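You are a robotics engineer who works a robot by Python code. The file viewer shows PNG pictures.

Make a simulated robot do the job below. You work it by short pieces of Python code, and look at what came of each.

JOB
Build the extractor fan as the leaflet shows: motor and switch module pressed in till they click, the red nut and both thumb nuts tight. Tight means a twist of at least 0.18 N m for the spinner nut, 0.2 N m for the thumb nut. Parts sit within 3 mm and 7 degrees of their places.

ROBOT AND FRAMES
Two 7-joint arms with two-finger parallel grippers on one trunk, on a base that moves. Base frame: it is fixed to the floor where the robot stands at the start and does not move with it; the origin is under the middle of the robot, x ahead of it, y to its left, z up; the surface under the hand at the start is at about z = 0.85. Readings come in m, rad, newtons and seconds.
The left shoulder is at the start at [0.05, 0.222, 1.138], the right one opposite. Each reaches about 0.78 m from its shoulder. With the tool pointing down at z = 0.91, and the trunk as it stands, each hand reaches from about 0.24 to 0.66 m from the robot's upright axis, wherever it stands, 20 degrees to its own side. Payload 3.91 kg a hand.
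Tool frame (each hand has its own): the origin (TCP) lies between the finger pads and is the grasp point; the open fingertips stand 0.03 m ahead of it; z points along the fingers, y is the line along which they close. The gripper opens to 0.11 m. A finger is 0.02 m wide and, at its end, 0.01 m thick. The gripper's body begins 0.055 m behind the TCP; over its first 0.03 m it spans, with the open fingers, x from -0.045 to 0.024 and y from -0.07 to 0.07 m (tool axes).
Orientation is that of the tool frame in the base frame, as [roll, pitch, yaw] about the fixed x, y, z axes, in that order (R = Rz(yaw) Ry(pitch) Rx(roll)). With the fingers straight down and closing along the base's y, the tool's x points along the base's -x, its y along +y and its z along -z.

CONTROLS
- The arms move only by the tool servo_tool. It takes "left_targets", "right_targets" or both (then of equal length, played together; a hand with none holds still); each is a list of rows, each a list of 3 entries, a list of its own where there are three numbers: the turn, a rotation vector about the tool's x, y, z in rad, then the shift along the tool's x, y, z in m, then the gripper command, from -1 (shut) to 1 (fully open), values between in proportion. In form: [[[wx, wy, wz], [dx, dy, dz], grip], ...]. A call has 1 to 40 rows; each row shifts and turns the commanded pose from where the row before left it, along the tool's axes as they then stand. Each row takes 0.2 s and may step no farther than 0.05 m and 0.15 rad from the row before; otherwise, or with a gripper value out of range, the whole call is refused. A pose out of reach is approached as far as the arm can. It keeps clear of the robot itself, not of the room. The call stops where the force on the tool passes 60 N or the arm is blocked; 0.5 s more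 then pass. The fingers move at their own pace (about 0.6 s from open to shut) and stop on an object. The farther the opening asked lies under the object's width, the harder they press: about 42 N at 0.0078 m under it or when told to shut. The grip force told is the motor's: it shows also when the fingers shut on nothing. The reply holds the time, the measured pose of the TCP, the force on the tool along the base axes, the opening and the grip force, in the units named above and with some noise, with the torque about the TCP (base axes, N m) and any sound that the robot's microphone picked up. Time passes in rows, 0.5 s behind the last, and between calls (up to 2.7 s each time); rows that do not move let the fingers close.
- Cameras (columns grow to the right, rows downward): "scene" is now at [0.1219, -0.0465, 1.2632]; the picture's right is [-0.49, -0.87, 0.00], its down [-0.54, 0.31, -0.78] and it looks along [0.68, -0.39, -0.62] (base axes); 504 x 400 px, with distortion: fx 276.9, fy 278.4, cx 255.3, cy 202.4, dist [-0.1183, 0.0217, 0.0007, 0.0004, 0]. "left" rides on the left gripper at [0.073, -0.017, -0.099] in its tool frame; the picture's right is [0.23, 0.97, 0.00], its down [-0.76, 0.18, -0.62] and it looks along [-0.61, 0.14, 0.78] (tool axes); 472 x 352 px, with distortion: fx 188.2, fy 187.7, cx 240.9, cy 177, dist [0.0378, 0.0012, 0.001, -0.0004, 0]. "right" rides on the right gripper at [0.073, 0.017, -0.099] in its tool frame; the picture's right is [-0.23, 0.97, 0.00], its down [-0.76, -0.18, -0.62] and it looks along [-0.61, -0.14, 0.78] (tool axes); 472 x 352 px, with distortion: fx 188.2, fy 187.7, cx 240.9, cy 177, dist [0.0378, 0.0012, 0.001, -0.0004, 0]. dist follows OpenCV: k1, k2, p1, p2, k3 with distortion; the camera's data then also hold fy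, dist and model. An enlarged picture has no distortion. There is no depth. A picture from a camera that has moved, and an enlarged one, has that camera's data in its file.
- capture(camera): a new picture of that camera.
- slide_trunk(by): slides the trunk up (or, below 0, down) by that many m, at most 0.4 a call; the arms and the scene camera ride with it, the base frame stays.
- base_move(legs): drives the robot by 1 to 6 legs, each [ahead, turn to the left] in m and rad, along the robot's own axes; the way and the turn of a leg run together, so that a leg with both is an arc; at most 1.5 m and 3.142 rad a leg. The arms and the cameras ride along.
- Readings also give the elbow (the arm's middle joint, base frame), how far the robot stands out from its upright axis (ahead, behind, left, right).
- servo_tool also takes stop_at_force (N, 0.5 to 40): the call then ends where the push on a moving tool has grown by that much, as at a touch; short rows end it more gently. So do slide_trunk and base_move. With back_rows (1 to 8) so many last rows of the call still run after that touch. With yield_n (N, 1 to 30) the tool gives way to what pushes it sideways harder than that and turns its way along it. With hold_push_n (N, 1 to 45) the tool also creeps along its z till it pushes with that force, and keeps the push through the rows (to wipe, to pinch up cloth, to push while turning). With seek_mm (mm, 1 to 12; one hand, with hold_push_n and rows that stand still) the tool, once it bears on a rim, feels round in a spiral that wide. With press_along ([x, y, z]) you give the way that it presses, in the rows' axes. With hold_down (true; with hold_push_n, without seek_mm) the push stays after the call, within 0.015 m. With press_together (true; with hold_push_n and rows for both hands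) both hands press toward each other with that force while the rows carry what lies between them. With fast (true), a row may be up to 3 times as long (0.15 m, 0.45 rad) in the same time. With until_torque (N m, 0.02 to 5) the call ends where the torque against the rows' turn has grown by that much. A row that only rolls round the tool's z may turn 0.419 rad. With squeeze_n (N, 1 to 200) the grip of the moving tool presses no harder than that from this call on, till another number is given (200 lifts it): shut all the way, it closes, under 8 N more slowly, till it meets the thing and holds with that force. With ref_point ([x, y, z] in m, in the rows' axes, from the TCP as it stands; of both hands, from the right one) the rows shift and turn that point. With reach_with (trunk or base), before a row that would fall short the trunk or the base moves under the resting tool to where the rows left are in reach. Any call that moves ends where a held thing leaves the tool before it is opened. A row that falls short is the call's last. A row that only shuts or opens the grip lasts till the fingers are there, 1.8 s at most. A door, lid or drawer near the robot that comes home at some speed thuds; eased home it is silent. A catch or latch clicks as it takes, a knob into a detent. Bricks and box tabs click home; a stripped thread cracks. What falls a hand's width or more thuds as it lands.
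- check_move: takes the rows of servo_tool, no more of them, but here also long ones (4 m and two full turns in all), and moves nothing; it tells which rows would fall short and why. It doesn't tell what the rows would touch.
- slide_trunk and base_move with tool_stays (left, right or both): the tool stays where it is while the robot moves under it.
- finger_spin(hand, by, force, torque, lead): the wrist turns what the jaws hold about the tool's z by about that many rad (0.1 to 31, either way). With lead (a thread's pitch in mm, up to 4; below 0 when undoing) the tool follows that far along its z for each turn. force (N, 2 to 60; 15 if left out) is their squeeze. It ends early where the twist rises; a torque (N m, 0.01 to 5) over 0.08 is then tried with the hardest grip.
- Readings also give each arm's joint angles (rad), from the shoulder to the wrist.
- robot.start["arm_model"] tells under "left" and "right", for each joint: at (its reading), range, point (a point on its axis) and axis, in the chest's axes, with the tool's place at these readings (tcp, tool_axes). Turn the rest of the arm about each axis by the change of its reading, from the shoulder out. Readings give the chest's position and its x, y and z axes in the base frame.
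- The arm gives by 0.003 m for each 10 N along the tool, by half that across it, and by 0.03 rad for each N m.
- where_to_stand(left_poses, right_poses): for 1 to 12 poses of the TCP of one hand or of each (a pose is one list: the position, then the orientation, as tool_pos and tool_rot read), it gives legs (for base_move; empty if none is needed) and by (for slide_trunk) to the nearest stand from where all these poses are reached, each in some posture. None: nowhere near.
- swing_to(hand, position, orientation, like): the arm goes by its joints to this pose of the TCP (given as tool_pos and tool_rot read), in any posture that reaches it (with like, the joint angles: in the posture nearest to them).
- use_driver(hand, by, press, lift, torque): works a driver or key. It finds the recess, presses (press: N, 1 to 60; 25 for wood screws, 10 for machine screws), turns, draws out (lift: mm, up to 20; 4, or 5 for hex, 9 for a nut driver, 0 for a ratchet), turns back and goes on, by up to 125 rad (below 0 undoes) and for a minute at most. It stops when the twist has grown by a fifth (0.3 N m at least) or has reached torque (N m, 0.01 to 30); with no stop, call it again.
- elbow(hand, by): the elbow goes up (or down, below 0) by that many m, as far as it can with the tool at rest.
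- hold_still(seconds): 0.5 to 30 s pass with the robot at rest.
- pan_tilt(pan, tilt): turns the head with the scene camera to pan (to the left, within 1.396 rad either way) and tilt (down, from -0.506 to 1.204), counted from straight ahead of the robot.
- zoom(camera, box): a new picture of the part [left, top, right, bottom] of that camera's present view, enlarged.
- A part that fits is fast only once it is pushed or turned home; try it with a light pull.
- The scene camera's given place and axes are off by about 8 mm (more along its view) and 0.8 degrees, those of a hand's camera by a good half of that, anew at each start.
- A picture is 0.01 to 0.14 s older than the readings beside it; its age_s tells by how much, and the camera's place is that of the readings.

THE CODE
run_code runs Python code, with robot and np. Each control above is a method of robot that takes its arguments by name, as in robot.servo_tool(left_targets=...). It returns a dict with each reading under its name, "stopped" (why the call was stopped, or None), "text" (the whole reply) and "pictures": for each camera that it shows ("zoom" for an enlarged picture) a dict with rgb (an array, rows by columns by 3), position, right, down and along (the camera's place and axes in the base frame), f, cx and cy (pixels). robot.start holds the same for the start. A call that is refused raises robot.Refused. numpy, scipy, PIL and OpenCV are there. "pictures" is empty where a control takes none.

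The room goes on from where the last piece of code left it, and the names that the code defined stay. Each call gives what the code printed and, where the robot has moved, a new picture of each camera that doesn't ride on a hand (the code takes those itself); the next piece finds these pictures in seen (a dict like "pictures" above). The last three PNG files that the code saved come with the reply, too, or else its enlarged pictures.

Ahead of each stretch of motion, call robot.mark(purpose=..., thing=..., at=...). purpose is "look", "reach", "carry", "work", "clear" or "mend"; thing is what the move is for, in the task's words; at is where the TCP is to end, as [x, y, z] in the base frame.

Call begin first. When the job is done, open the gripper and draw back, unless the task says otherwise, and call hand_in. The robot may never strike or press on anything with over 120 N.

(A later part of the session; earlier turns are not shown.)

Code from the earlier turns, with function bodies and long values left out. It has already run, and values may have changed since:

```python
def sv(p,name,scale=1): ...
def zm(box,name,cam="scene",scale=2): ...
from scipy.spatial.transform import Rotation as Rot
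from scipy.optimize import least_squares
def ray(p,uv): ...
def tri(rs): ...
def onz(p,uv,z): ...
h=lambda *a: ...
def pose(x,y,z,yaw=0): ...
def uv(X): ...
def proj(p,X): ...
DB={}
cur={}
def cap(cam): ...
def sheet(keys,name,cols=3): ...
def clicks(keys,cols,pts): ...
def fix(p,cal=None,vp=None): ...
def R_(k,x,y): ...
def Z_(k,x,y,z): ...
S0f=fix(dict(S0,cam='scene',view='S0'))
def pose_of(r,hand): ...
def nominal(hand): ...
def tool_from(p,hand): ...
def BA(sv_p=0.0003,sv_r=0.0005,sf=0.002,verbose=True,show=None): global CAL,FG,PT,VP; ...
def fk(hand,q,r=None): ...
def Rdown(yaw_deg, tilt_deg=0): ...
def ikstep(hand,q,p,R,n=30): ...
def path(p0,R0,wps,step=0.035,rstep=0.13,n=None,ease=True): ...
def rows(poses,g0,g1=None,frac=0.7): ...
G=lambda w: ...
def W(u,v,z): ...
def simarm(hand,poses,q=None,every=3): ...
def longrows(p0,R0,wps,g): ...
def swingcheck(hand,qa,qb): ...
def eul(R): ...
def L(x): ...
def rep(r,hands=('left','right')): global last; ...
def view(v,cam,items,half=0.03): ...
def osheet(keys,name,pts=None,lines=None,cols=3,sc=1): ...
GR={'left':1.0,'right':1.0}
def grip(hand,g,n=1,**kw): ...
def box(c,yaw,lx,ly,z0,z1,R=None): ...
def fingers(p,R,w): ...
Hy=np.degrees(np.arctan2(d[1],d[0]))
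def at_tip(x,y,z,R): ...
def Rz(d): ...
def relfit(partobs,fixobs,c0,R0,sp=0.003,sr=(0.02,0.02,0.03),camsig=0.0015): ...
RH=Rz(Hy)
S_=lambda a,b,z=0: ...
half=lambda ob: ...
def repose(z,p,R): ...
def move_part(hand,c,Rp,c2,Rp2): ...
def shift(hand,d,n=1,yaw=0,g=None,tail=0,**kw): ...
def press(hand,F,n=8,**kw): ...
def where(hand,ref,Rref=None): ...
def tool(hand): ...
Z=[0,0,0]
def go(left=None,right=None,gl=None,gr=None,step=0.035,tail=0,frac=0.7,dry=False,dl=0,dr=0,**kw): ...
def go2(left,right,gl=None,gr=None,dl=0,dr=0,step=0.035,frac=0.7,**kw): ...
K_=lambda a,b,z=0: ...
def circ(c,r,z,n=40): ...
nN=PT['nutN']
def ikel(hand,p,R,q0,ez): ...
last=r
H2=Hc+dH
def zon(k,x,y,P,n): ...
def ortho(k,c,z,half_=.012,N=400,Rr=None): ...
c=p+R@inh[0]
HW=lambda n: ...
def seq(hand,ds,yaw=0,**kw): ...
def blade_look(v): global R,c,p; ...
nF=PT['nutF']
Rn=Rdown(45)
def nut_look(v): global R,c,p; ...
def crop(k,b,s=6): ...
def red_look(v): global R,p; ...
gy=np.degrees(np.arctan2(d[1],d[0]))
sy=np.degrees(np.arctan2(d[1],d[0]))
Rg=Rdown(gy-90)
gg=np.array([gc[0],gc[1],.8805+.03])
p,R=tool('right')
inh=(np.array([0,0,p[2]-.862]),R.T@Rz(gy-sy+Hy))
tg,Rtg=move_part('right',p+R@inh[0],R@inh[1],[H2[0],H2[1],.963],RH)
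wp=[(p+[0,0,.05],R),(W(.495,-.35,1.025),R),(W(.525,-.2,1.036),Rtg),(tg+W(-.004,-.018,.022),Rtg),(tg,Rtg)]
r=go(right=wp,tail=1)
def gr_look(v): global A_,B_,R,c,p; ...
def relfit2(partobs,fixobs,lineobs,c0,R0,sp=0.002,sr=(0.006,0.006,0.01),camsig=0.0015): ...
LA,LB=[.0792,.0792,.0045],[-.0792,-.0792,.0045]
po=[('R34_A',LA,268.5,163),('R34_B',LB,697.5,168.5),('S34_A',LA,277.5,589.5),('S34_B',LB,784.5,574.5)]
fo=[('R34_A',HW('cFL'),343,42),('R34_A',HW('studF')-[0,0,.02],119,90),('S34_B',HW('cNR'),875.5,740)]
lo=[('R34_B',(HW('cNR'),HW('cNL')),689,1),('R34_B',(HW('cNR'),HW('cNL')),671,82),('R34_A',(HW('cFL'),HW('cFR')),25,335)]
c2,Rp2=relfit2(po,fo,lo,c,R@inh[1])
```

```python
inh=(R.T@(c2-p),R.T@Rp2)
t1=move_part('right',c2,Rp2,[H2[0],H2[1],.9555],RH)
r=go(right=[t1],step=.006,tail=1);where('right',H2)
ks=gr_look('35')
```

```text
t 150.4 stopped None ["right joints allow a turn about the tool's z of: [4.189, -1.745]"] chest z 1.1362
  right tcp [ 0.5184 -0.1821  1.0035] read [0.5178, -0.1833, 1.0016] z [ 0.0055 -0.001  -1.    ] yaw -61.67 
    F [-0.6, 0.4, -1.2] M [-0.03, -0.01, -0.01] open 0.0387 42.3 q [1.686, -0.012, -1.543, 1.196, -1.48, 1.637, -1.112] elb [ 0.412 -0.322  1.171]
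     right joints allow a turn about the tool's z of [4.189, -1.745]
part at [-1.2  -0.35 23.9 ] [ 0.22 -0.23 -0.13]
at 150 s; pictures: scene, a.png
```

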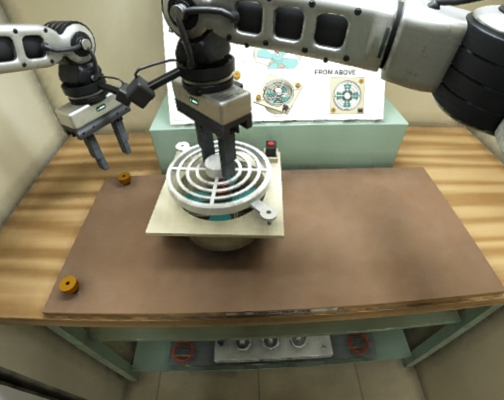

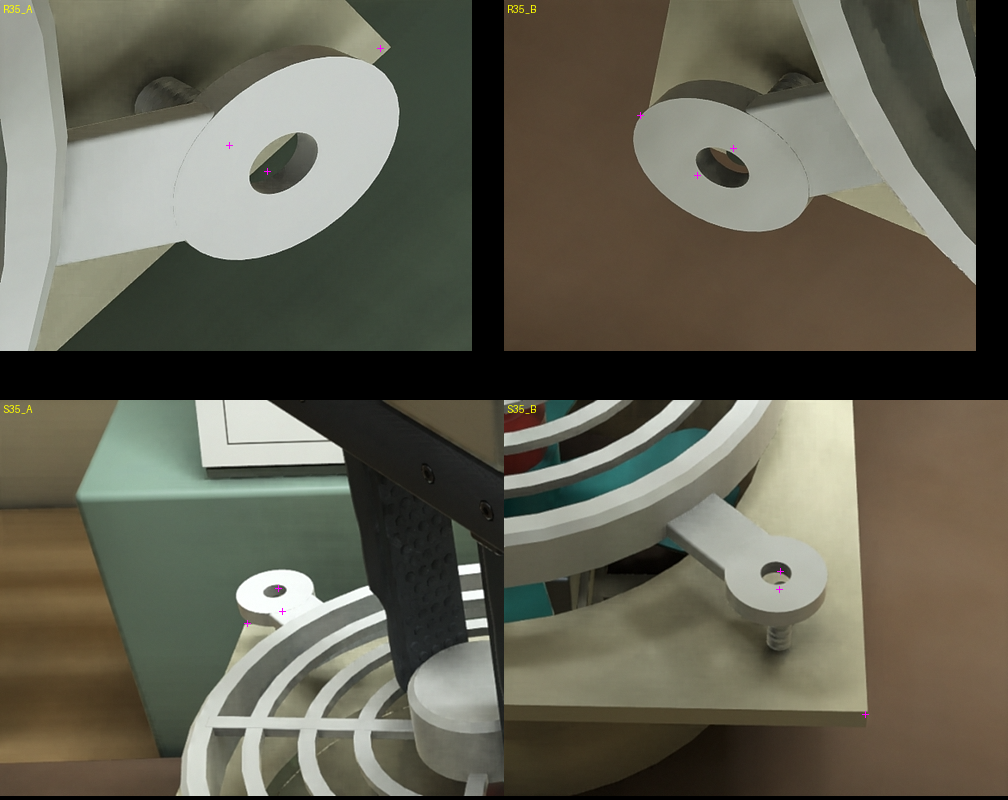

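```python
po=[('R35_A',LA,283.5,163),('R35_B',LB,722.5,167.5),('S35_A',LA,275,591),('S35_B',LB,776,573)]
fo=[('R35_A',HW('cFL'),391,46.5),('S35_B',HW('cNR'),867,714)]
lo=[('R35_B',(HW('cNR'),HW('cNL')),670,1),('R35_B',(HW('cNR'),HW('cNL')),650,103),('R35_A',(HW('cFL'),HW('cFR')),57,350),('R35_B',(HW('cNR'),HW('cFR')),826,195),('R35_B',(HW('cNR'),HW('cFR')),927,236)]
c2,Rp2=relfit2(po,fo,lo,c,R@inh[1])
print('A',RH.T@(c2+Rp2@LA-HW('studF'))*1000,'B',RH.T@(c2+Rp2@LB-HW('studN'))*1000)
```

```text
res [ 0.2 -0.4 -0.1  0.6  1.2 -0.3 -0.5  0.7 -0.3  0.4 -0.6 -0.4 -0.  -0.2 -0.1 -0.8 -0. ]
c [ 0.5176 -0.1814  0.955 ] [0.2171 0.1734 0.1671] rot deg [ 0.0591 -0.1101 -0.0359] [0.308  0.1927 0.0813] views ['R35', 'S35'] [-0.59  0.05 -0.51 -0.5   2.75 -4.57  0.13  0.07 -0.17  0.1  -0.14 -0.82]
A [0.8108 0.7989 7.0927] B [0.0483 1.2493 5.427 ]
at 150 s; pictures: none, as the robot has not moved
```

```python
inh=(R.T@(c2-p),R.T@Rp2)
d=RH@[-.0003,-.0009,0]
r=seq('right',[[d[0],d[1],0],[0,0,-.002]]+[[0,0,-.004]]*6,yaw=0.15,stop_at_force=4);where('right',H2)
ks=gr_look('36')
```

```text
t 152.6 stopped stopped in row 8 (right hand): the force on the tool changed by as much as was asked; the commanded pose now lies on the row's line, as far along as the tool got ["right joints allow a turn about the tool's z of: [4.189, -1.745]", "stopped in row 8 (right hand): the force on the tool changed by as much as was asked; the commanded pose now lies on the row's line, as far along as the tool got"] chest z 1.1362
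  right tcp [ 0.5178 -0.1825  0.9837] read [0.5169, -0.1825, 0.9815] z [ 0.0002 -0.0054 -1.    ] yaw -61.43 
    F [-0.5, -0.5, -0.3] M [0.0, 0.06, -0.03] open 0.0387 42.0 q [1.653, -0.012, -1.566, 1.201, -1.499, 1.609, -1.112] elb [ 0.415 -0.324  1.16 ]
     right joints allow a turn about the tool's z of [4.189, -1.745]
part at [-0.52  0.2   1.97] [ 0.03 -0.03  0.08]
at 153 s; pictures: scene, a.png
```

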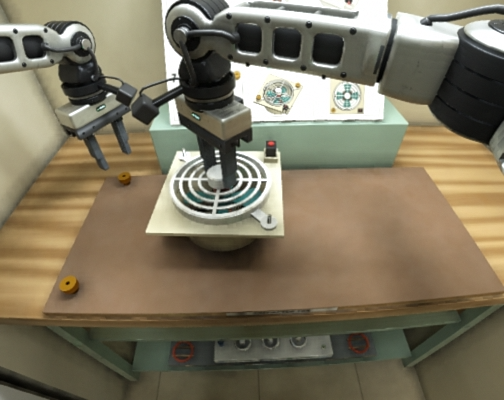

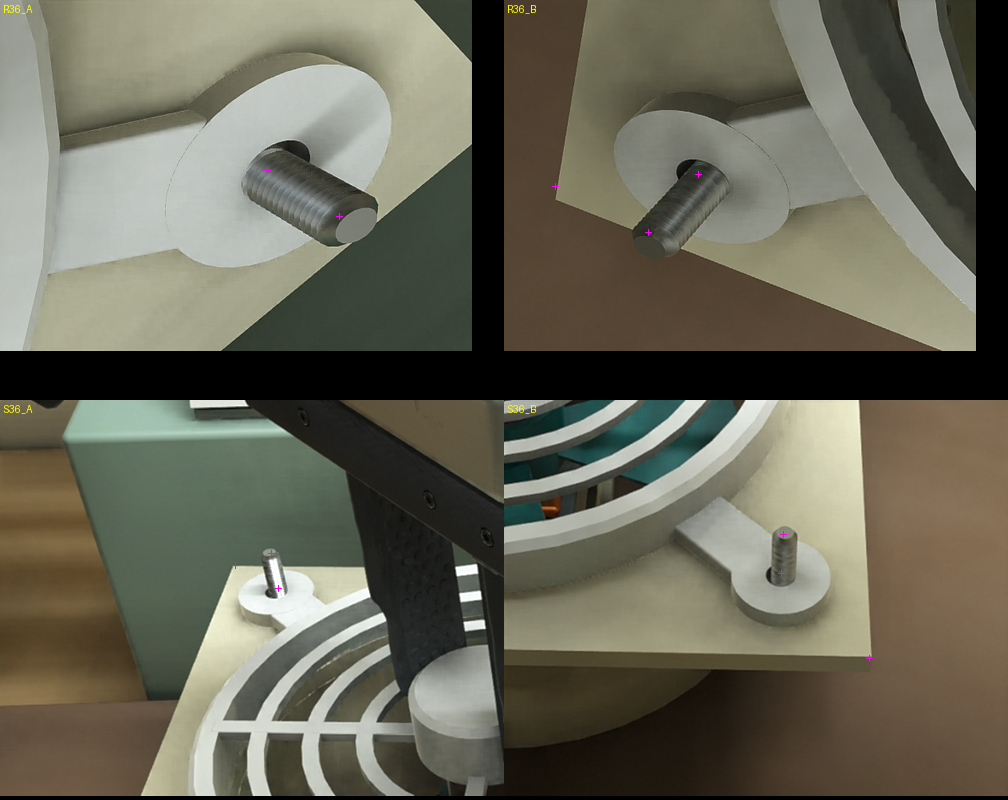

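```python
park=W(.50,-.40,1.06)
robot.mark(purpose="clear",thing="grille",at=L(park))
r=grip('right',G(.056))
ks=view('L37','left',dict(nut=nF),0.03)+view('S37','scene',dict(nut=nF,A=HW('studF')),0.02)
osheet(ks,'a.png',[nF],[circ(nF,.013,.882),circ(nF,.013,.871),circ(nF,.007,.862)])
print(Z_('L37_nut',236,176,.882)-nF)
z=zm([130,0,260,130],'b.png');DB['S37_leaf']=dict(z,cam='scene',view='S37')
```

```text
t 152.9 stopped None ["right joints allow a turn about the tool's z of: [4.189, -1.745]"] chest z 1.1362
  right tcp [ 0.5179 -0.1827  0.9837] read [0.517, -0.1826, 0.9815] z [-0.0008 -0.0053 -1.    ] yaw -61.45 
    F [0.2, -0.6, -0.3] M [-0.01, 0.01, 0.0] open 0.0555 0.0 q [1.653, -0.012, -1.566, 1.201, -1.499, 1.611, -1.114] elb [ 0.415 -0.324  1.16 ]
     right_mean force [0.01, -0.28, 0.08]
     right joints allow a turn about the tool's z of [4.189, -1.745]
[-0.0008  0.0024  0.    ]
at 153 s; pictures: scene, a.png, b.png
```

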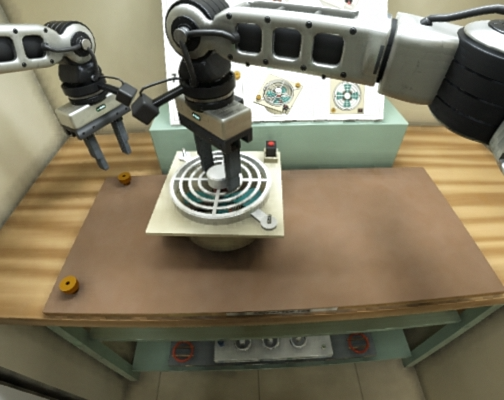

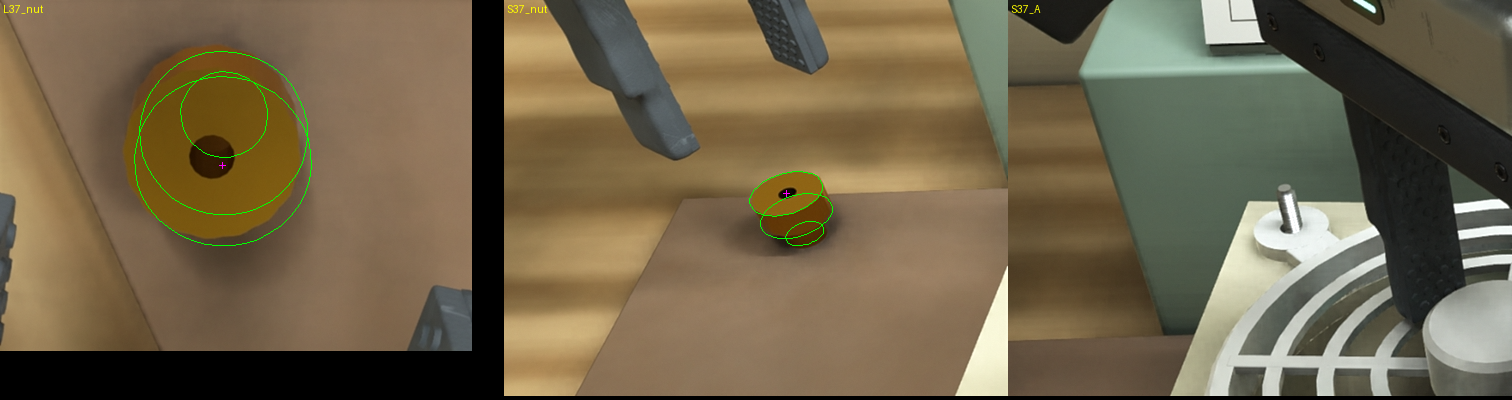

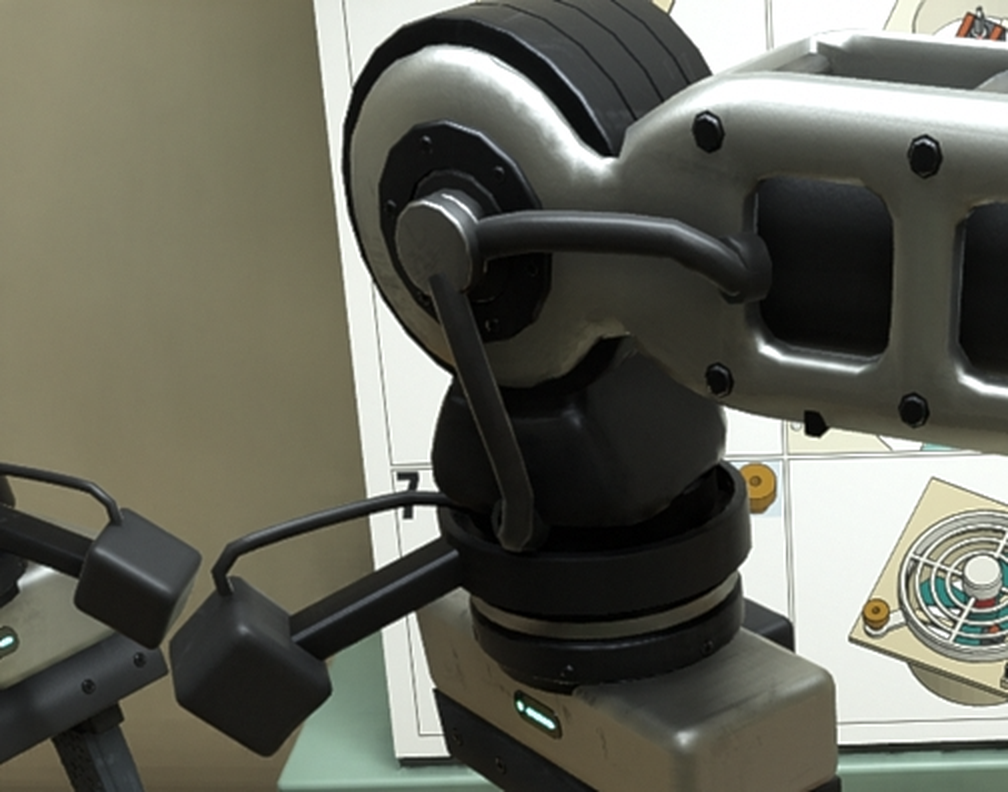

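```python
nFs=Z_('L37_nut',212,157,.882);print(nFs-nF)
gF=np.array([nFs[0],nFs[1],.8995]);pR,RR=tool('right')
robot.mark(purpose="reach",thing="thumb nut",at=L(gF))
r=go2([(gF,Rn)],[(pR+[0,0,.035],RR),(pR+[-.025,-.06,.06],Rdown(-55)),(park,Rdown(-35))],gl=G(.042),dl=3);print(gF)
def tn_look(v,X):
    global p,R
    p,R=tool('left');X=np.array(X)
    ks=view('L'+v,'left',dict(nut=X-[0,0,.008]),0.032)+view('S'+v,'scene',dict(nut=X),0.02)
    ax=p+R[:,2]*(p[2]-X[2])
    osheet(ks,'a.png',[ax],[circ(ax,.013,X[2])],2)
tn_look('38',nF)
```

```text
[ 0.0007 -0.002   0.    ]
t 155.9 stopped None ["left joints allow a turn about the tool's z of: [1.222, -4.712]", "right joints allow a turn about the tool's z of: [4.887, -1.047]"] chest z 1.1361
  left tcp [0.6631 0.0064 0.9021] read [0.6637, 0.0062, 0.9004] z [ 0.0024 -0.002  -1.    ] yaw 45.13 
    F [0.2, 1.0, 0.0] M [-0.01, 0.04, 0.01] open 0.0438 0.0 q [1.782, 0.607, -2.155, 1.145, -1.204, 1.232, -1.676] elb [0.392 0.254 1.179]
     left joints allow a turn about the tool's z of [1.222, -4.712]
  right tcp [ 0.4023 -0.4989  1.0618] read [0.4013, -0.4998, 1.0612] z [ 0.0061 -0.0031 -1.    ] yaw -34.51 
    F [0.4, 0.1, -0.3] M [0.03, 0.02, 0.03] open 0.0555 0.1 q [1.74, 0.984, -1.414, 1.768, -1.421, 1.84, -1.983] elb [ 0.285 -0.58   1.167]
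     right joints allow a turn about the tool's z of [4.887, -1.047]
[0.6626 0.0059 0.8995]
at 156 s; pictures: scene, a.png
```

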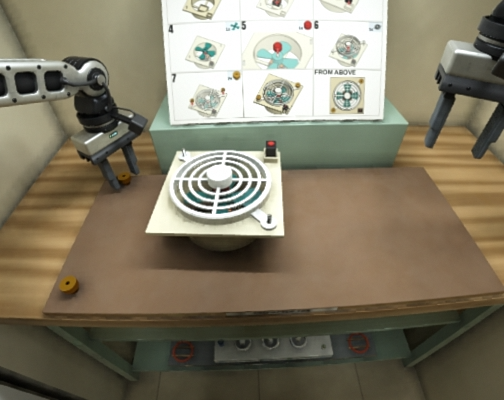

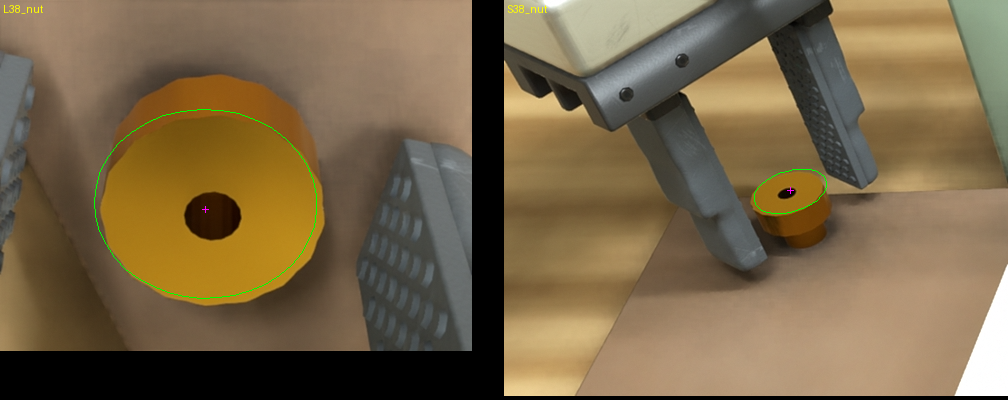

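```python
r=robot.servo_tool(left_targets=[[Z,[-.0003,.0007,.001],G(.034)],[Z,Z,-1]]);GR['left']=-1;rep(r,['left'])
tn_look('39',nF)
BL=uv(tri([R_('S1_studF',677,427),R_('S0_studF',653,464)])[0]);print(BL)
for x,y in ((395,755),(360,440),(315,2)): print(uv(zon('S37_leaf',x/2,y/2,W(*BL),W(0,1,0))))
L1f=fix(DB['L1']);S1f=fix(DB['S1'])
print('red nut print',uv(tri([ray(L1f,(187,223)),ray(S1f,(277,48)),ray(S0f,(242,83))])[0]))
pR36,RR36=tool_from(DB['R36_A'],'right');az=RR36@np.array([.073,.017,0]);nrm=np.cross(az,[0,0,1])
for x,y in ((168,650),(268,753),(225,578),(332,690),(215,570)):
    X=zon('S37_leaf',x/2,y/2,pR36,nrm)-pR36;print(np.hypot(X[0],X[1]).round(4),X[2].round(4))
print(uv(HW('studF')))
```

```text
t 156.9 stopped None ["left joints allow a turn about the tool's z of: [1.222, -4.712]"] chest z 1.1362
  left tcp [0.663  0.0066 0.9001] read [0.6639, 0.0066, 0.8996] z [ 0.0026 -0.0012 -1.    ] yaw 45.15 
    F [0.2, -0.2, 2.3] M [-0.02, 0.01, 0.03] open 0.023 42.1 q [1.78, 0.607, -2.155, 1.143, -1.206, 1.23, -1.676] elb [0.394 0.255 1.18 ]
     left joints allow a turn about the tool's z of [1.222, -4.712]
[0.6829 0.036  0.974 ]
[0.6833 0.036  0.9748]
[0.733  0.036  1.0643]
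[0.7982 0.036  1.1729]
red nut print [ 0.7479 -0.1734  1.0933]
0.0986 0.1187
0.0859 0.0914
0.0832 0.1304
0.0686 0.1019
0.0846 0.1323
[0.6286 0.0053 0.9532]
at 157 s; pictures: scene, a.png
```

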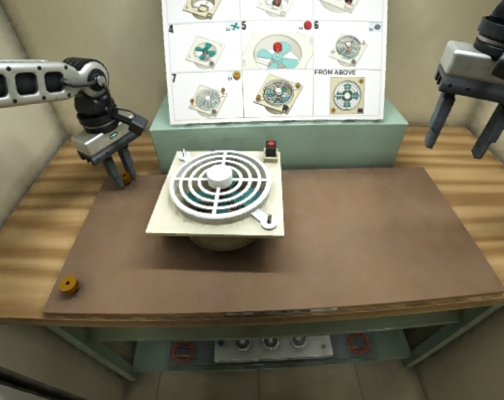

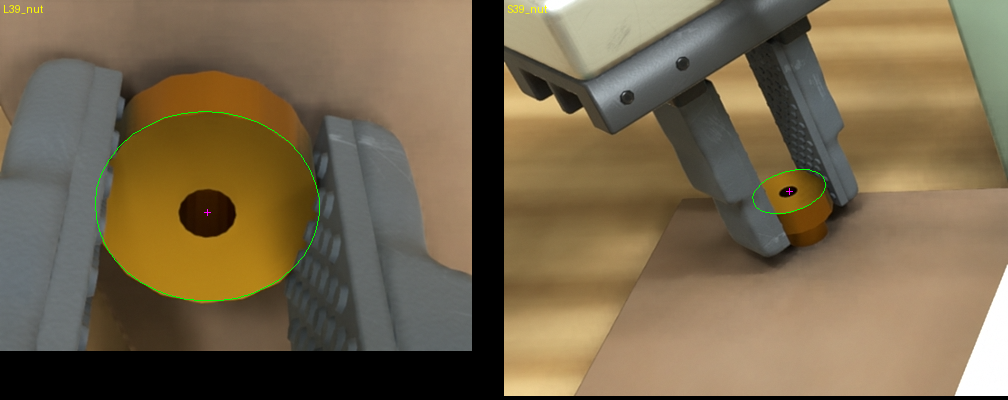

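```python
p,R=tool('left');inh=(np.array([0,0,p[2]-.862]),R.T@RH)
sF=HW('studF');tF=sF+[0,0,.007]-Rn@inh[0]
wp=[(p+W(-.002,0,.05),R),(W(.632,.125,1.005),Rn),(tF+W(-.001,.02,.016),Rn),(tF,Rn)]
robot.mark(purpose="carry",thing="thumb nut",at=L(tF-[0,0,.019]))
r=go(left=wp,step=.03,tail=1);where('left',sF)
def st_look(v,s):
    global p,R,c
    p,R=tool('left');c=p+R@inh[0]
    ks=view('L'+v,'left',dict(nut=c-[0,0,.012]),0.045)+view('S'+v,'scene',dict(nut=c),0.02)
    pts=[c+[0,0,.02],s,s-[0,0,.0155]]+[HW(n) for n in ('cFL','cNR')]
    osheet(ks[:1],'a.png',pts,None,1,2);osheet(ks[1:],'b.png',pts,None,1,2)
st_look('40',sF)
```

```text
t 159.5 stopped None ["left joints allow a turn about the tool's z of: [1.571, -4.538]"] chest z 1.1359
  left tcp [ 0.6139 -0.1291  0.9953] read [0.6145, -0.1291, 0.9963] z [-0.0023  0.0006 -1.    ] yaw 45.11 
    F [0.8, -0.2, -1.2] M [0.01, 0.0, 0.0] open 0.023 42.4 q [1.951, 0.358, -2.082, 1.203, -1.096, 1.379, -1.393] elb [0.407 0.187 1.231]
     left joints allow a turn about the tool's z of [1.571, -4.538]
part at [-1.44 -0.43  4.01] [ 0.1   0.28 -0.04]
at 160 s; pictures: scene, a.png, b.png
```

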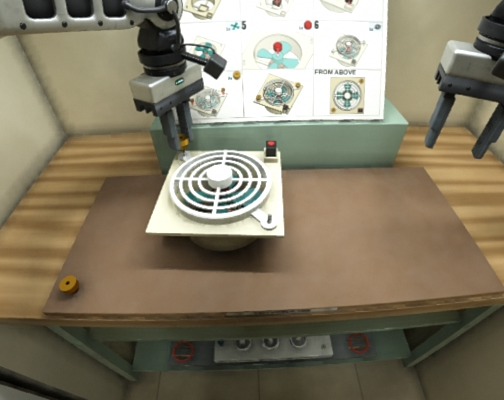

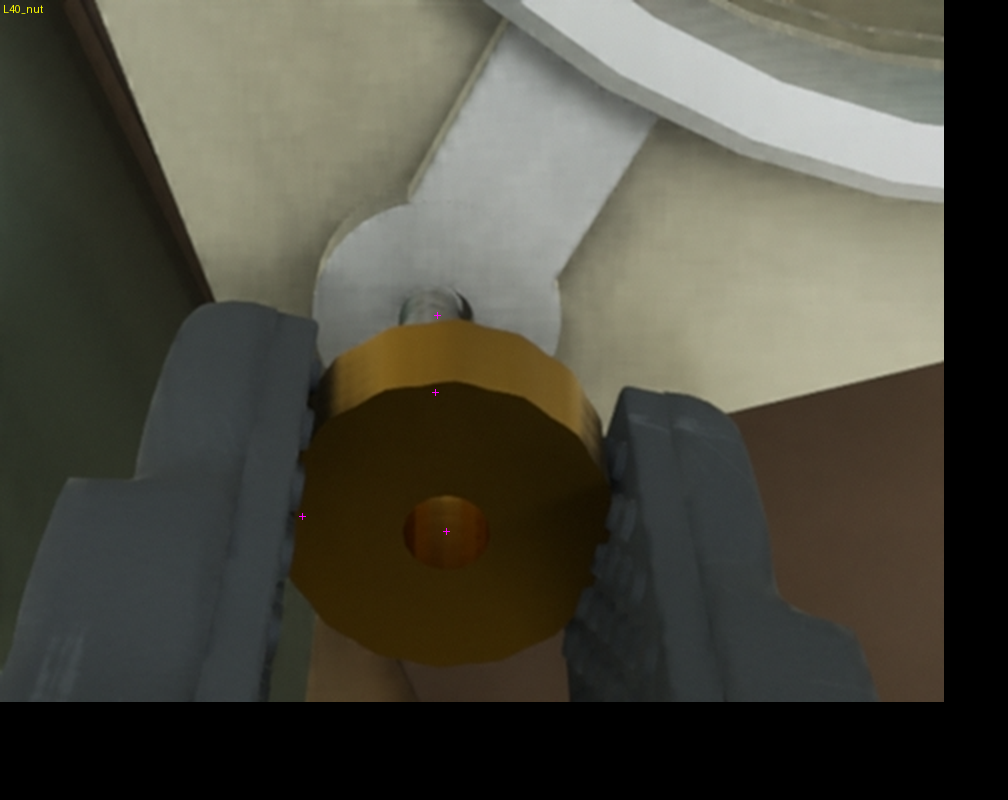

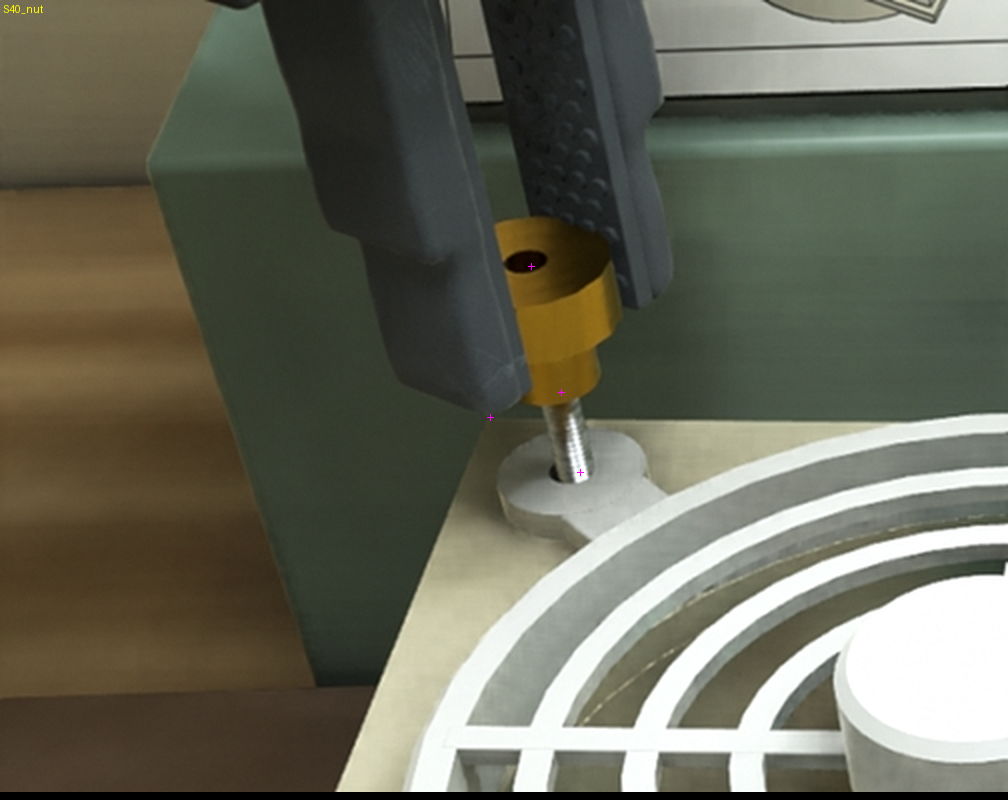

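```python
po=half([('L40_nut',[0,0,.02],446.5,532),('S40_nut',[0,0,.02],525.5,261.5)])
fo=half([('L40_nut',sF-[0,0,.0155],432,319),('S40_nut',sF-[0,0,.0155],577,471),('S40_nut',HW('cFL'),487,420)])
lo=half([('L40_nut',(HW('cFL'),HW('cFR')),105,1),('L40_nut',(HW('cFL'),HW('cFR')),215,302),('L40_nut',(HW('cFL'),HW('cNL')),728,412),('L40_nut',(HW('cFL'),HW('cNL')),943,361)])
c2,_=relfit2(po,fo,lo,c,RH,sr=(.002,.002,.002));print(RH.T@(c2-sF)*1000)
```

```text
res [-0.   0.2  0.2  0.2  0.7 -1.9  0.3  0.7  0.3 -1.1 -2.2  1.4  0.5  1. ]
c [ 0.6135 -0.1289  0.9583] [0.3732 0.2955 0.4856] rot deg [-0.0002 -0.0003 -0.    ] [0.1146 0.1146 0.1146] views ['L40', 'S40'] [-1.06 -0.95  3.06 -0.16  3.05  2.87  0.   -0.43 -0.04  0.   -0.09 -0.07]
[-1.7382 -0.3411  5.0934]
at 160 s; pictures: none, as the robot has not moved
```

```python
d=R.T@RH@[.0015,.0003,0]
r=robot.servo_tool(left_targets=[[Z,L(d),-1]]+[[Z,Z,-1]]*8,hold_push_n=4);rep(r,['left']);where('left',sF)
st_look('41',sF)
```

```text
t 161.5 stopped None ["left joints allow a turn about the tool's z of: [1.571, -4.538]"] chest z 1.1359
  left tcp [ 0.6154 -0.1288  0.981 ] read [0.6171, -0.1306, 0.9812] z [-0.003   0.0002 -1.    ] yaw 45.26 
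    F [0.4, 0.7, -0.3] M [-0.02, 0.01, -0.01] open 0.023 41.9 q [1.923, 0.356, -2.089, 1.201, -1.112, 1.351, -1.393] elb [0.408 0.185 1.225]
     left_mean force [-0.1, 0.17, -0.47]
     left joints allow a turn about the tool's z of [1.571, -4.538]
part at [ -0.08   0.35 -10.34] [0.08 0.32 0.11]
at 162 s; pictures: scene, a.png, b.png
```

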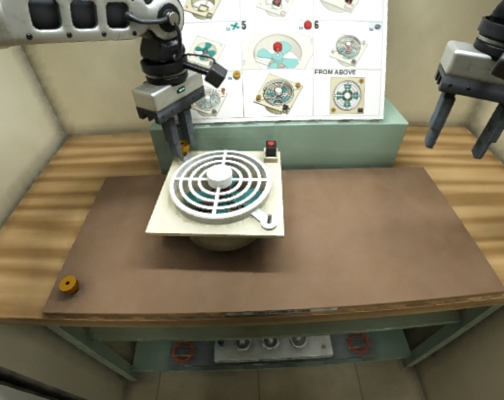

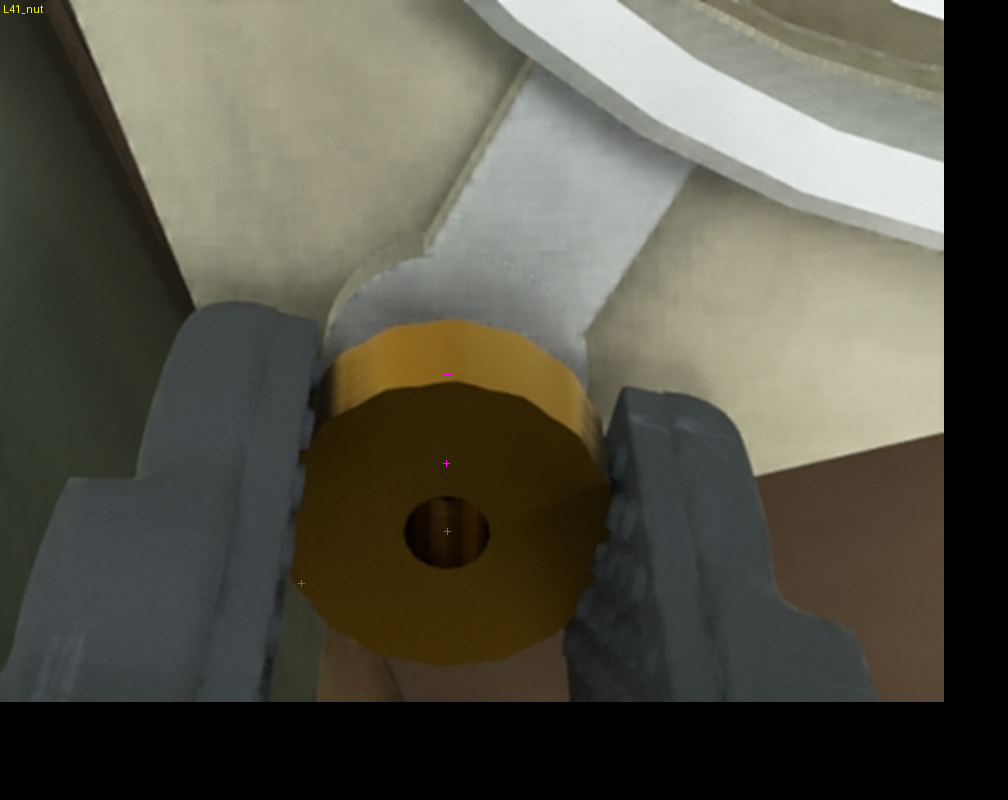

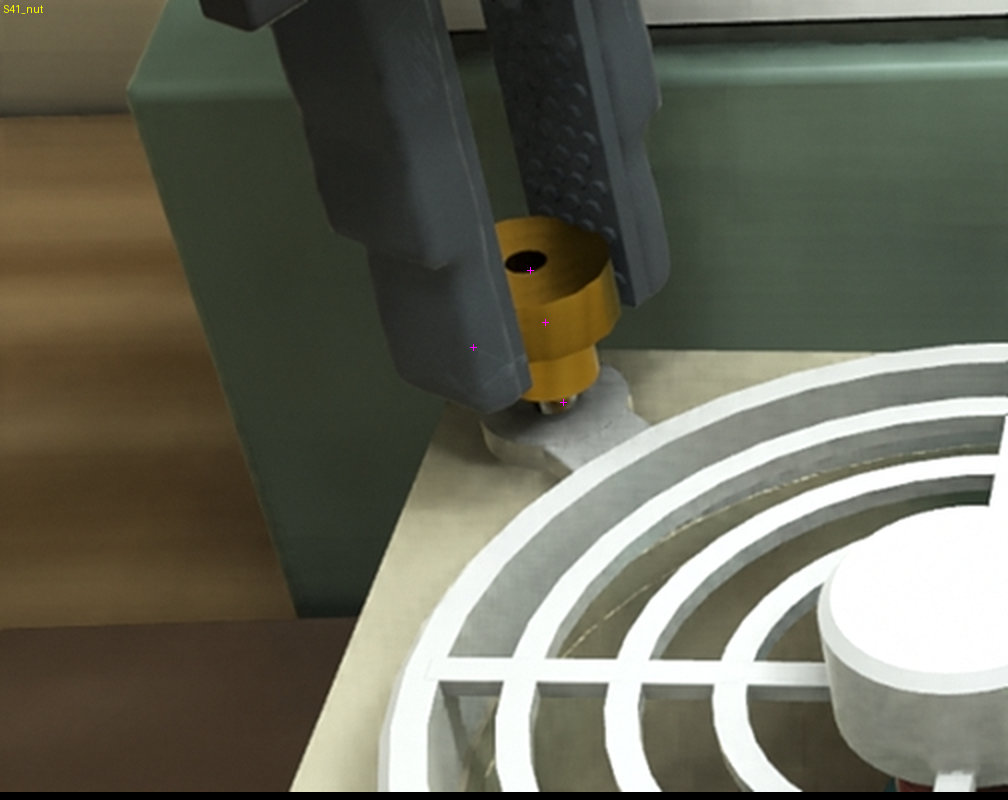

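```python
r=robot.servo_tool(left_targets=[[Z,Z,-1]]*4,hold_push_n=4);rep(r,['left']);where('left',sF)
st_look('42',sF)
```

```text
t 162.5 stopped None ["left joints allow a turn about the tool's z of: [1.571, -4.538]"] chest z 1.1359
  left tcp [ 0.6154 -0.1287  0.981 ] read [0.6171, -0.1306, 0.9812] z [-0.0033  0.0005 -1.    ] yaw 45.26 
    F [0.3, -0.1, 3.8] M [0.01, -0.01, 0.01] open 0.023 42.0 q [1.922, 0.356, -2.087, 1.199, -1.114, 1.353, -1.395] elb [0.408 0.185 1.225]
     left_mean force [-0.3, 0.25, 3.4]
     left joints allow a turn about the tool's z of [1.571, -4.538]
part at [ -0.13   0.37 -10.33] [0.09 0.34 0.11]
at 163 s; pictures: scene, a.png, b.png
```

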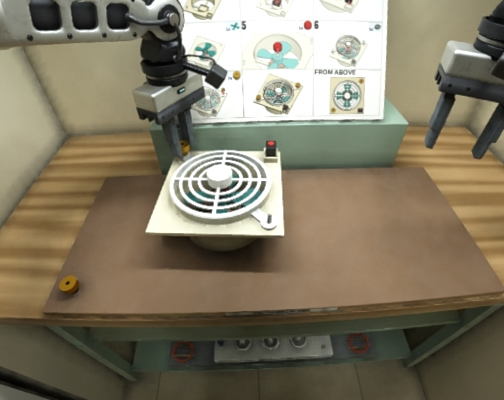

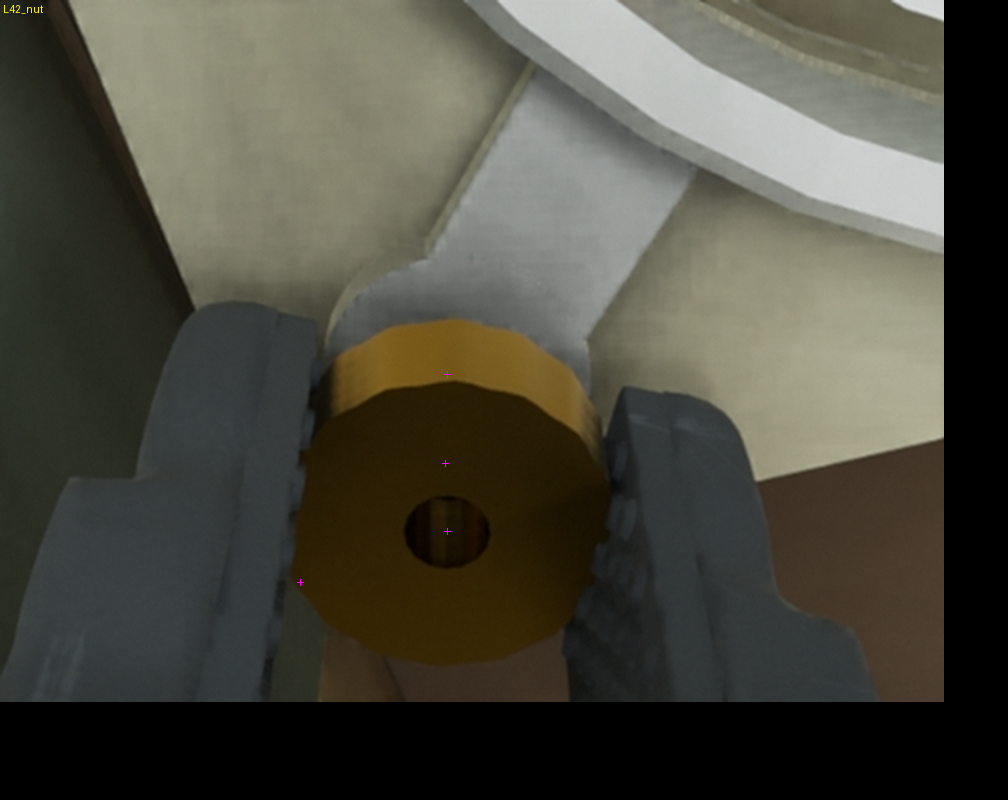

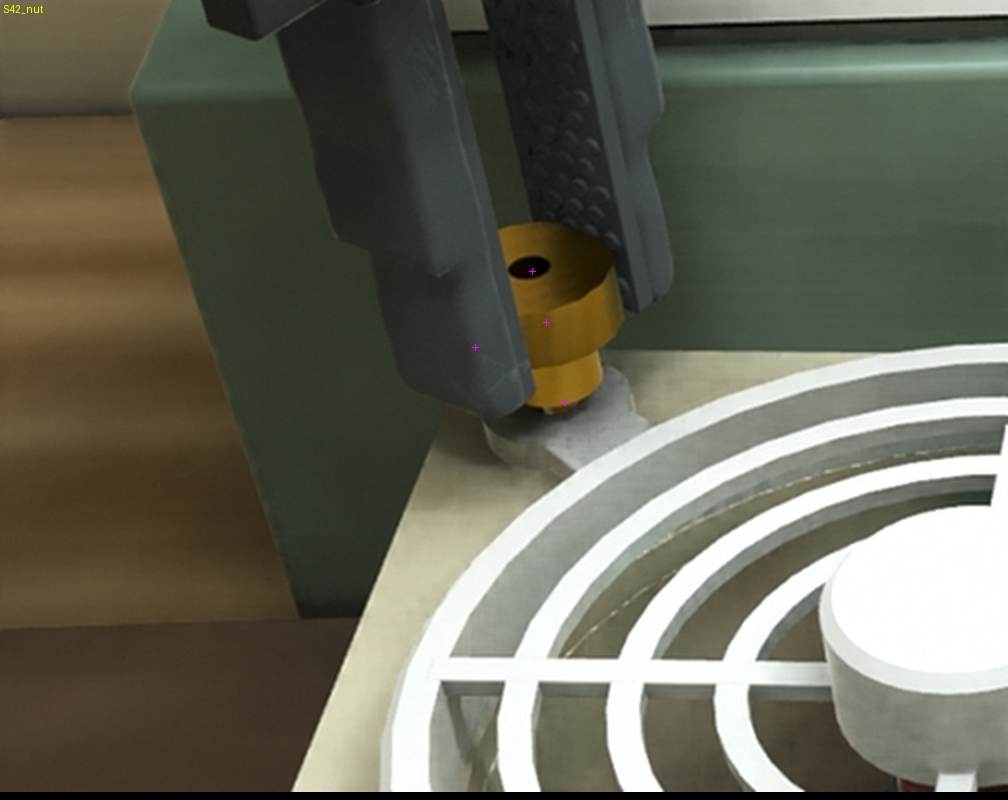

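```python
robot.mark(purpose="work",thing="thumb nut",at=L(p+[0,0,-.002]))
r=robot.servo_tool(left_targets=[[Z,[0,0,-.0015],G(.031)],[Z,[0,0,-.0045],G(.031)]]);GR['left']=G(.031);rep(r,['left'])
tn_look('43',sF+[0,0,.010])
```

```text
t 163.5 stopped None ["left joints allow a turn about the tool's z of: [1.571, -4.538]"] chest z 1.1359
  left tcp [ 0.6152 -0.1281  0.9839] read [0.6154, -0.1279, 0.9836] z [-0.0022  0.0002 -1.    ] yaw 45.14 
    F [-0.5, -0.1, 0.6] M [0.04, 0.0, 0.02] open 0.0312 0.0 q [1.929, 0.361, -2.086, 1.208, -1.112, 1.356, -1.391] elb [0.409 0.186 1.227]
     left joints allow a turn about the tool's z of [1.571, -4.538]
at 164 s; pictures: scene, a.png
```

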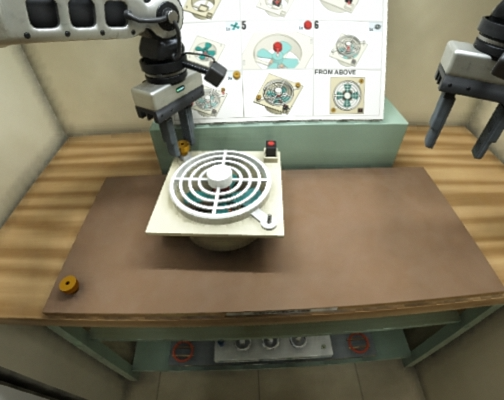

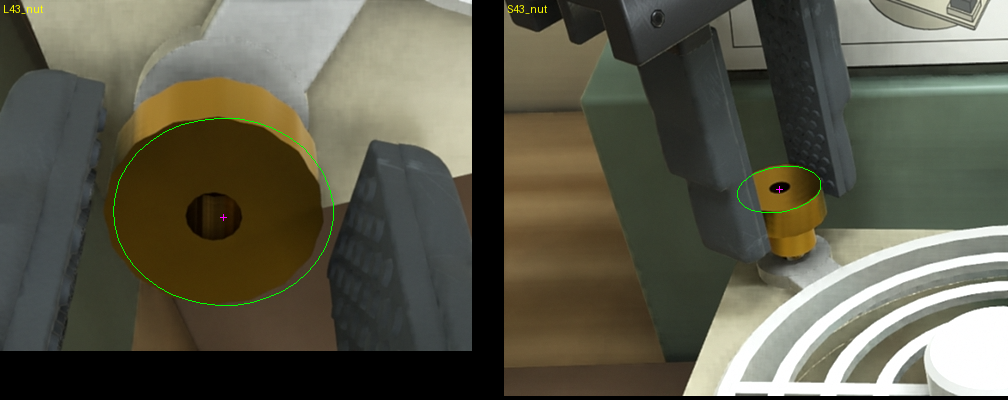

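```python
r=robot.finger_spin(hand="left",by=31,force=15,torque=0.28,lead=1.0);rep(r,['left'])
GR['left']=G(r['left_opening'])
tn_look('44',sF+[0,0,.005])
```

```text
t 232.5 stopped the twist at the wrist rose to the torque asked for ['fingers rolled: 25.744', 'strokes: 11', 'stopped: the twist at the wrist rose to the torque asked for'] chest z 1.1359
  left tcp [ 0.6155 -0.1291  0.9809] read [0.6162, -0.1287, 0.9806] z [ 0.002  0.008 -1.   ] yaw 65.94 
    F [0.7, -0.7, 0.3] M [0.02, 0.01, 0.02] open 0.0374 0.0 q [1.573, 0.419, -1.45, 1.203, -1.62, 1.691, -0.955] elb [0.422 0.2   1.138]
     left_mean force [0.33, -0.03, -0.14]
at 233 s; pictures: scene, a.png
```

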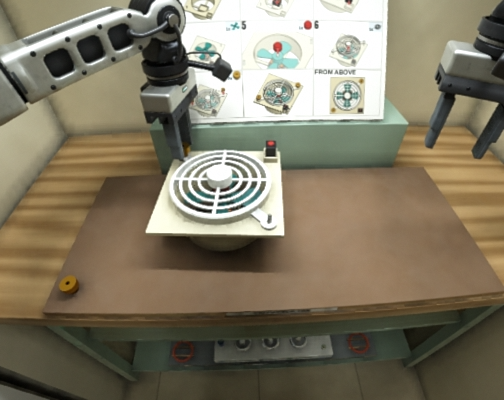

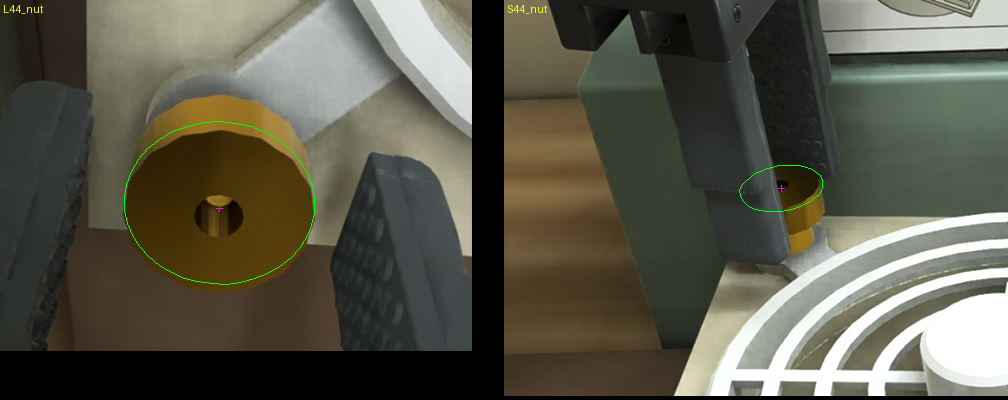

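```python
sv_last=last
ql=np.array(last['left_joint angles'])
for up in (0.06,0.10):
    last=dict(sv_last);last['chest position']=np.array(sv_last['chest position'])+[0,0,up]
    for z in (0.90,0.95,1.0):
        for ez in (z+.07,z+.11,z+.15):
            q=ikel('left',np.array([nN[0],nN[1],z]),Rdown(45),[.8,.8,-.9,2.1,-2,1.8,-1.2],ez);print(up,z,q.round(2),uv(fk('left',q)[2][3]).round(3))
last=sv_last
```

```text
0.06 0.9 [ 0.06  0.82 -0.17  2.25 -2.23  1.96 -1.47] [0.176 0.323 0.993]
0.06 0.9 [ 0.08  0.9  -0.23  2.25 -2.18  1.89 -1.41] [0.18  0.338 1.01 ]
0.06 0.9 [ 0.18  1.06 -0.39  2.25 -2.08  1.74 -1.32] [0.191 0.363 1.05 ]
0.06 0.95 [ 0.23  0.99 -0.24  2.31 -1.99  1.96 -1.31] [0.203 0.353 1.039]
0.06 0.95 [ 0.28  1.08 -0.32  2.31 -1.94  1.88 -1.27] [0.205 0.365 1.06 ]
0.06 0.95 [ 0.43  1.21 -0.53  2.31 -1.86  1.73 -1.22] [0.21  0.381 1.1  ]
0.06 1.0 [ 0.47  1.13 -0.34  2.33 -1.76  1.96 -1.2 ] [0.224 0.371 1.085]
0.06 1.0 [ 0.57  1.21 -0.48  2.33 -1.71  1.86 -1.18] [0.223 0.381 1.11 ]
0.06 1.0 [ 0.86  1.33 -0.82  2.33 -1.65  1.72 -1.17] [0.221 0.391 1.15 ]
0.1 0.9 [-0.04  0.64 -0.1   2.18 -2.45  1.96 -1.64] [0.152 0.284 0.995]
0.1 0.9 [-0.03  0.72 -0.15  2.18 -2.39  1.9  -1.58] [0.157 0.302 1.01 ]
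0.1 0.9 [ 0.04  0.91 -0.31  2.18 -2.25  1.75 -1.43] [0.171 0.339 1.05 ]
0.1 0.95 [ 0.09  0.86 -0.18  2.26 -2.18  1.96 -1.43] [0.182 0.33  1.042]
0.1 0.95 [ 0.12  0.94 -0.25  2.26 -2.13  1.89 -1.38] [0.186 0.344 1.06 ]
0.1 0.95 [ 0.22  1.1  -0.41  2.26 -2.03  1.74 -1.3 ] [0.195 0.367 1.1  ]
0.1 1.0 [ 0.27  1.02 -0.26  2.31 -1.94  1.96 -1.28] [0.208 0.357 1.088]
0.1 1.0 [ 0.33  1.11 -0.35  2.31 -1.89  1.87 -1.25] [0.209 0.369 1.11 ]
0.1 1.0 [ 0.5   1.24 -0.58  2.31 -1.82  1.73 -1.21] [0.213 0.384 1.15 ]
at 233 s; pictures: none, as the robot has not moved
```

```python
cN=np.array([nN[0],nN[1],.8765]);sN=HW('studN')
def gp(c,R): return np.array(c)-R[:,2]*0.023
for yaw in (66,50):
  for tilt in (30,36,42):
    Rq=Rdown(yaw,tilt)
    for ez in (1.10,1.16,1.22):
        q=ikel('left',gp(cN,Rq),Rq,[1.7,.9,-1.9,2.2,-1.5,1.8,-.6],ez);print(yaw,tilt,q.round(2),uv(fk('left',q)[2][3]).round(3),uv(fk('left',q)[2][5]).round(3))
for yaw in (66,45,20,-30):
    Rq=Rdown(yaw,36);q=ikel('left',gp(sN+[0,0,.022],Rq),Rq,[1.7,.1,-1.9,1.5,-1.5,1.8,-.6],1.2);print('stud',yaw,q.round(2),uv(fk('left',q)[2][3]).round(3),uv(fk('left',q)[2][5]).round(3))
```

```text
66 30 [ 1.38  1.   -1.69  2.37 -2.02  1.95 -0.36] [0.318 0.341 1.1  ] [0.376 0.061 1.061]
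66 30 [ 1.75  0.93 -2.09  2.37 -1.92  1.74 -0.27] [0.335 0.329 1.16 ] [0.376 0.061 1.061]
66 30 [ 2.03  0.78 -2.41  2.37 -1.82  1.51 -0.2 ] [0.348 0.301 1.22 ] [0.376 0.061 1.061]
66 36 [ 1.51  0.9  -1.88  2.36 -2.01  1.96 -0.25] [0.343 0.322 1.118] [0.373 0.043 1.049]
66 36 [ 1.73  0.83 -2.12  2.36 -1.93  1.81 -0.19] [0.355 0.309 1.16 ] [0.373 0.043 1.049]
66 36 [ 1.99  0.68 -2.41  2.36 -1.82  1.57 -0.11] [0.368 0.275 1.22 ] [0.373 0.043 1.049]
66 42 [ 1.61  0.78 -2.05  2.33 -1.97  1.96 -0.14] [0.367 0.297 1.136] [0.369 0.026 1.035]
66 42 [ 1.72  0.73 -2.17  2.33 -1.92  1.87 -0.1 ] [0.374 0.286 1.16 ] [0.369 0.026 1.035]
66 42 [ 1.96  0.57 -2.43  2.33 -1.8   1.62 -0.03] [0.386 0.247 1.22 ] [0.369 0.026 1.035]
50 30 [ 1.36  1.06 -1.71  2.46 -2.17  1.89 -0.62] [0.304 0.352 1.1  ] [0.352 0.071 1.06 ]
50 30 [ 1.77  0.98 -2.14  2.46 -2.07  1.7  -0.49] [0.323 0.34  1.16 ] [0.352 0.071 1.06 ]
50 30 [ 2.05  0.82 -2.46  2.46 -2.    1.48 -0.38] [0.339 0.31  1.22 ] [0.352 0.071 1.06 ]
50 36 [ 1.43  0.97 -1.84  2.46 -2.22  1.96 -0.51] [0.326 0.336 1.104] [0.344 0.054 1.048]
50 36 [ 1.75  0.88 -2.18  2.46 -2.11  1.78 -0.38] [0.345 0.319 1.16 ] [0.344 0.054 1.048]
50 36 [ 2.    0.71 -2.46  2.46 -2.02  1.55 -0.26] [0.362 0.284 1.22 ] [0.344 0.053 1.048]
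50 42 [ 1.58  0.85 -2.07  2.46 -2.2   1.96 -0.35] [0.355 0.311 1.129] [0.333 0.039 1.034]
50 42 [ 1.73  0.78 -2.23  2.46 -2.14  1.85 -0.27] [0.366 0.297 1.16 ] [0.333 0.039 1.034]
50 42 [ 1.97  0.59 -2.49  2.46 -2.03  1.62 -0.14] [0.382 0.254 1.22 ] [0.333 0.039 1.034]
stud 66 [ 1.83 -0.2  -1.81  1.38 -1.39  1.96 -0.23] [0.411 0.018 1.206] [ 0.434 -0.263  1.147]
stud 45 [ 1.8  -0.14 -1.74  1.6  -1.59  1.95 -0.43] [0.418 0.037 1.2  ] [ 0.392 -0.246  1.148]
stud 20 [ 1.8  -0.03 -1.7   1.85 -1.79  1.86 -0.71] [0.424 0.067 1.2  ] [ 0.353 -0.208  1.148]
stud -30 [ 1.8   0.31 -1.72  2.23 -2.07  1.44 -1.42] [0.421 0.169 1.2  ] [ 0.34  -0.103  1.148]
at 233 s; pictures: none, as the robot has not moved
```

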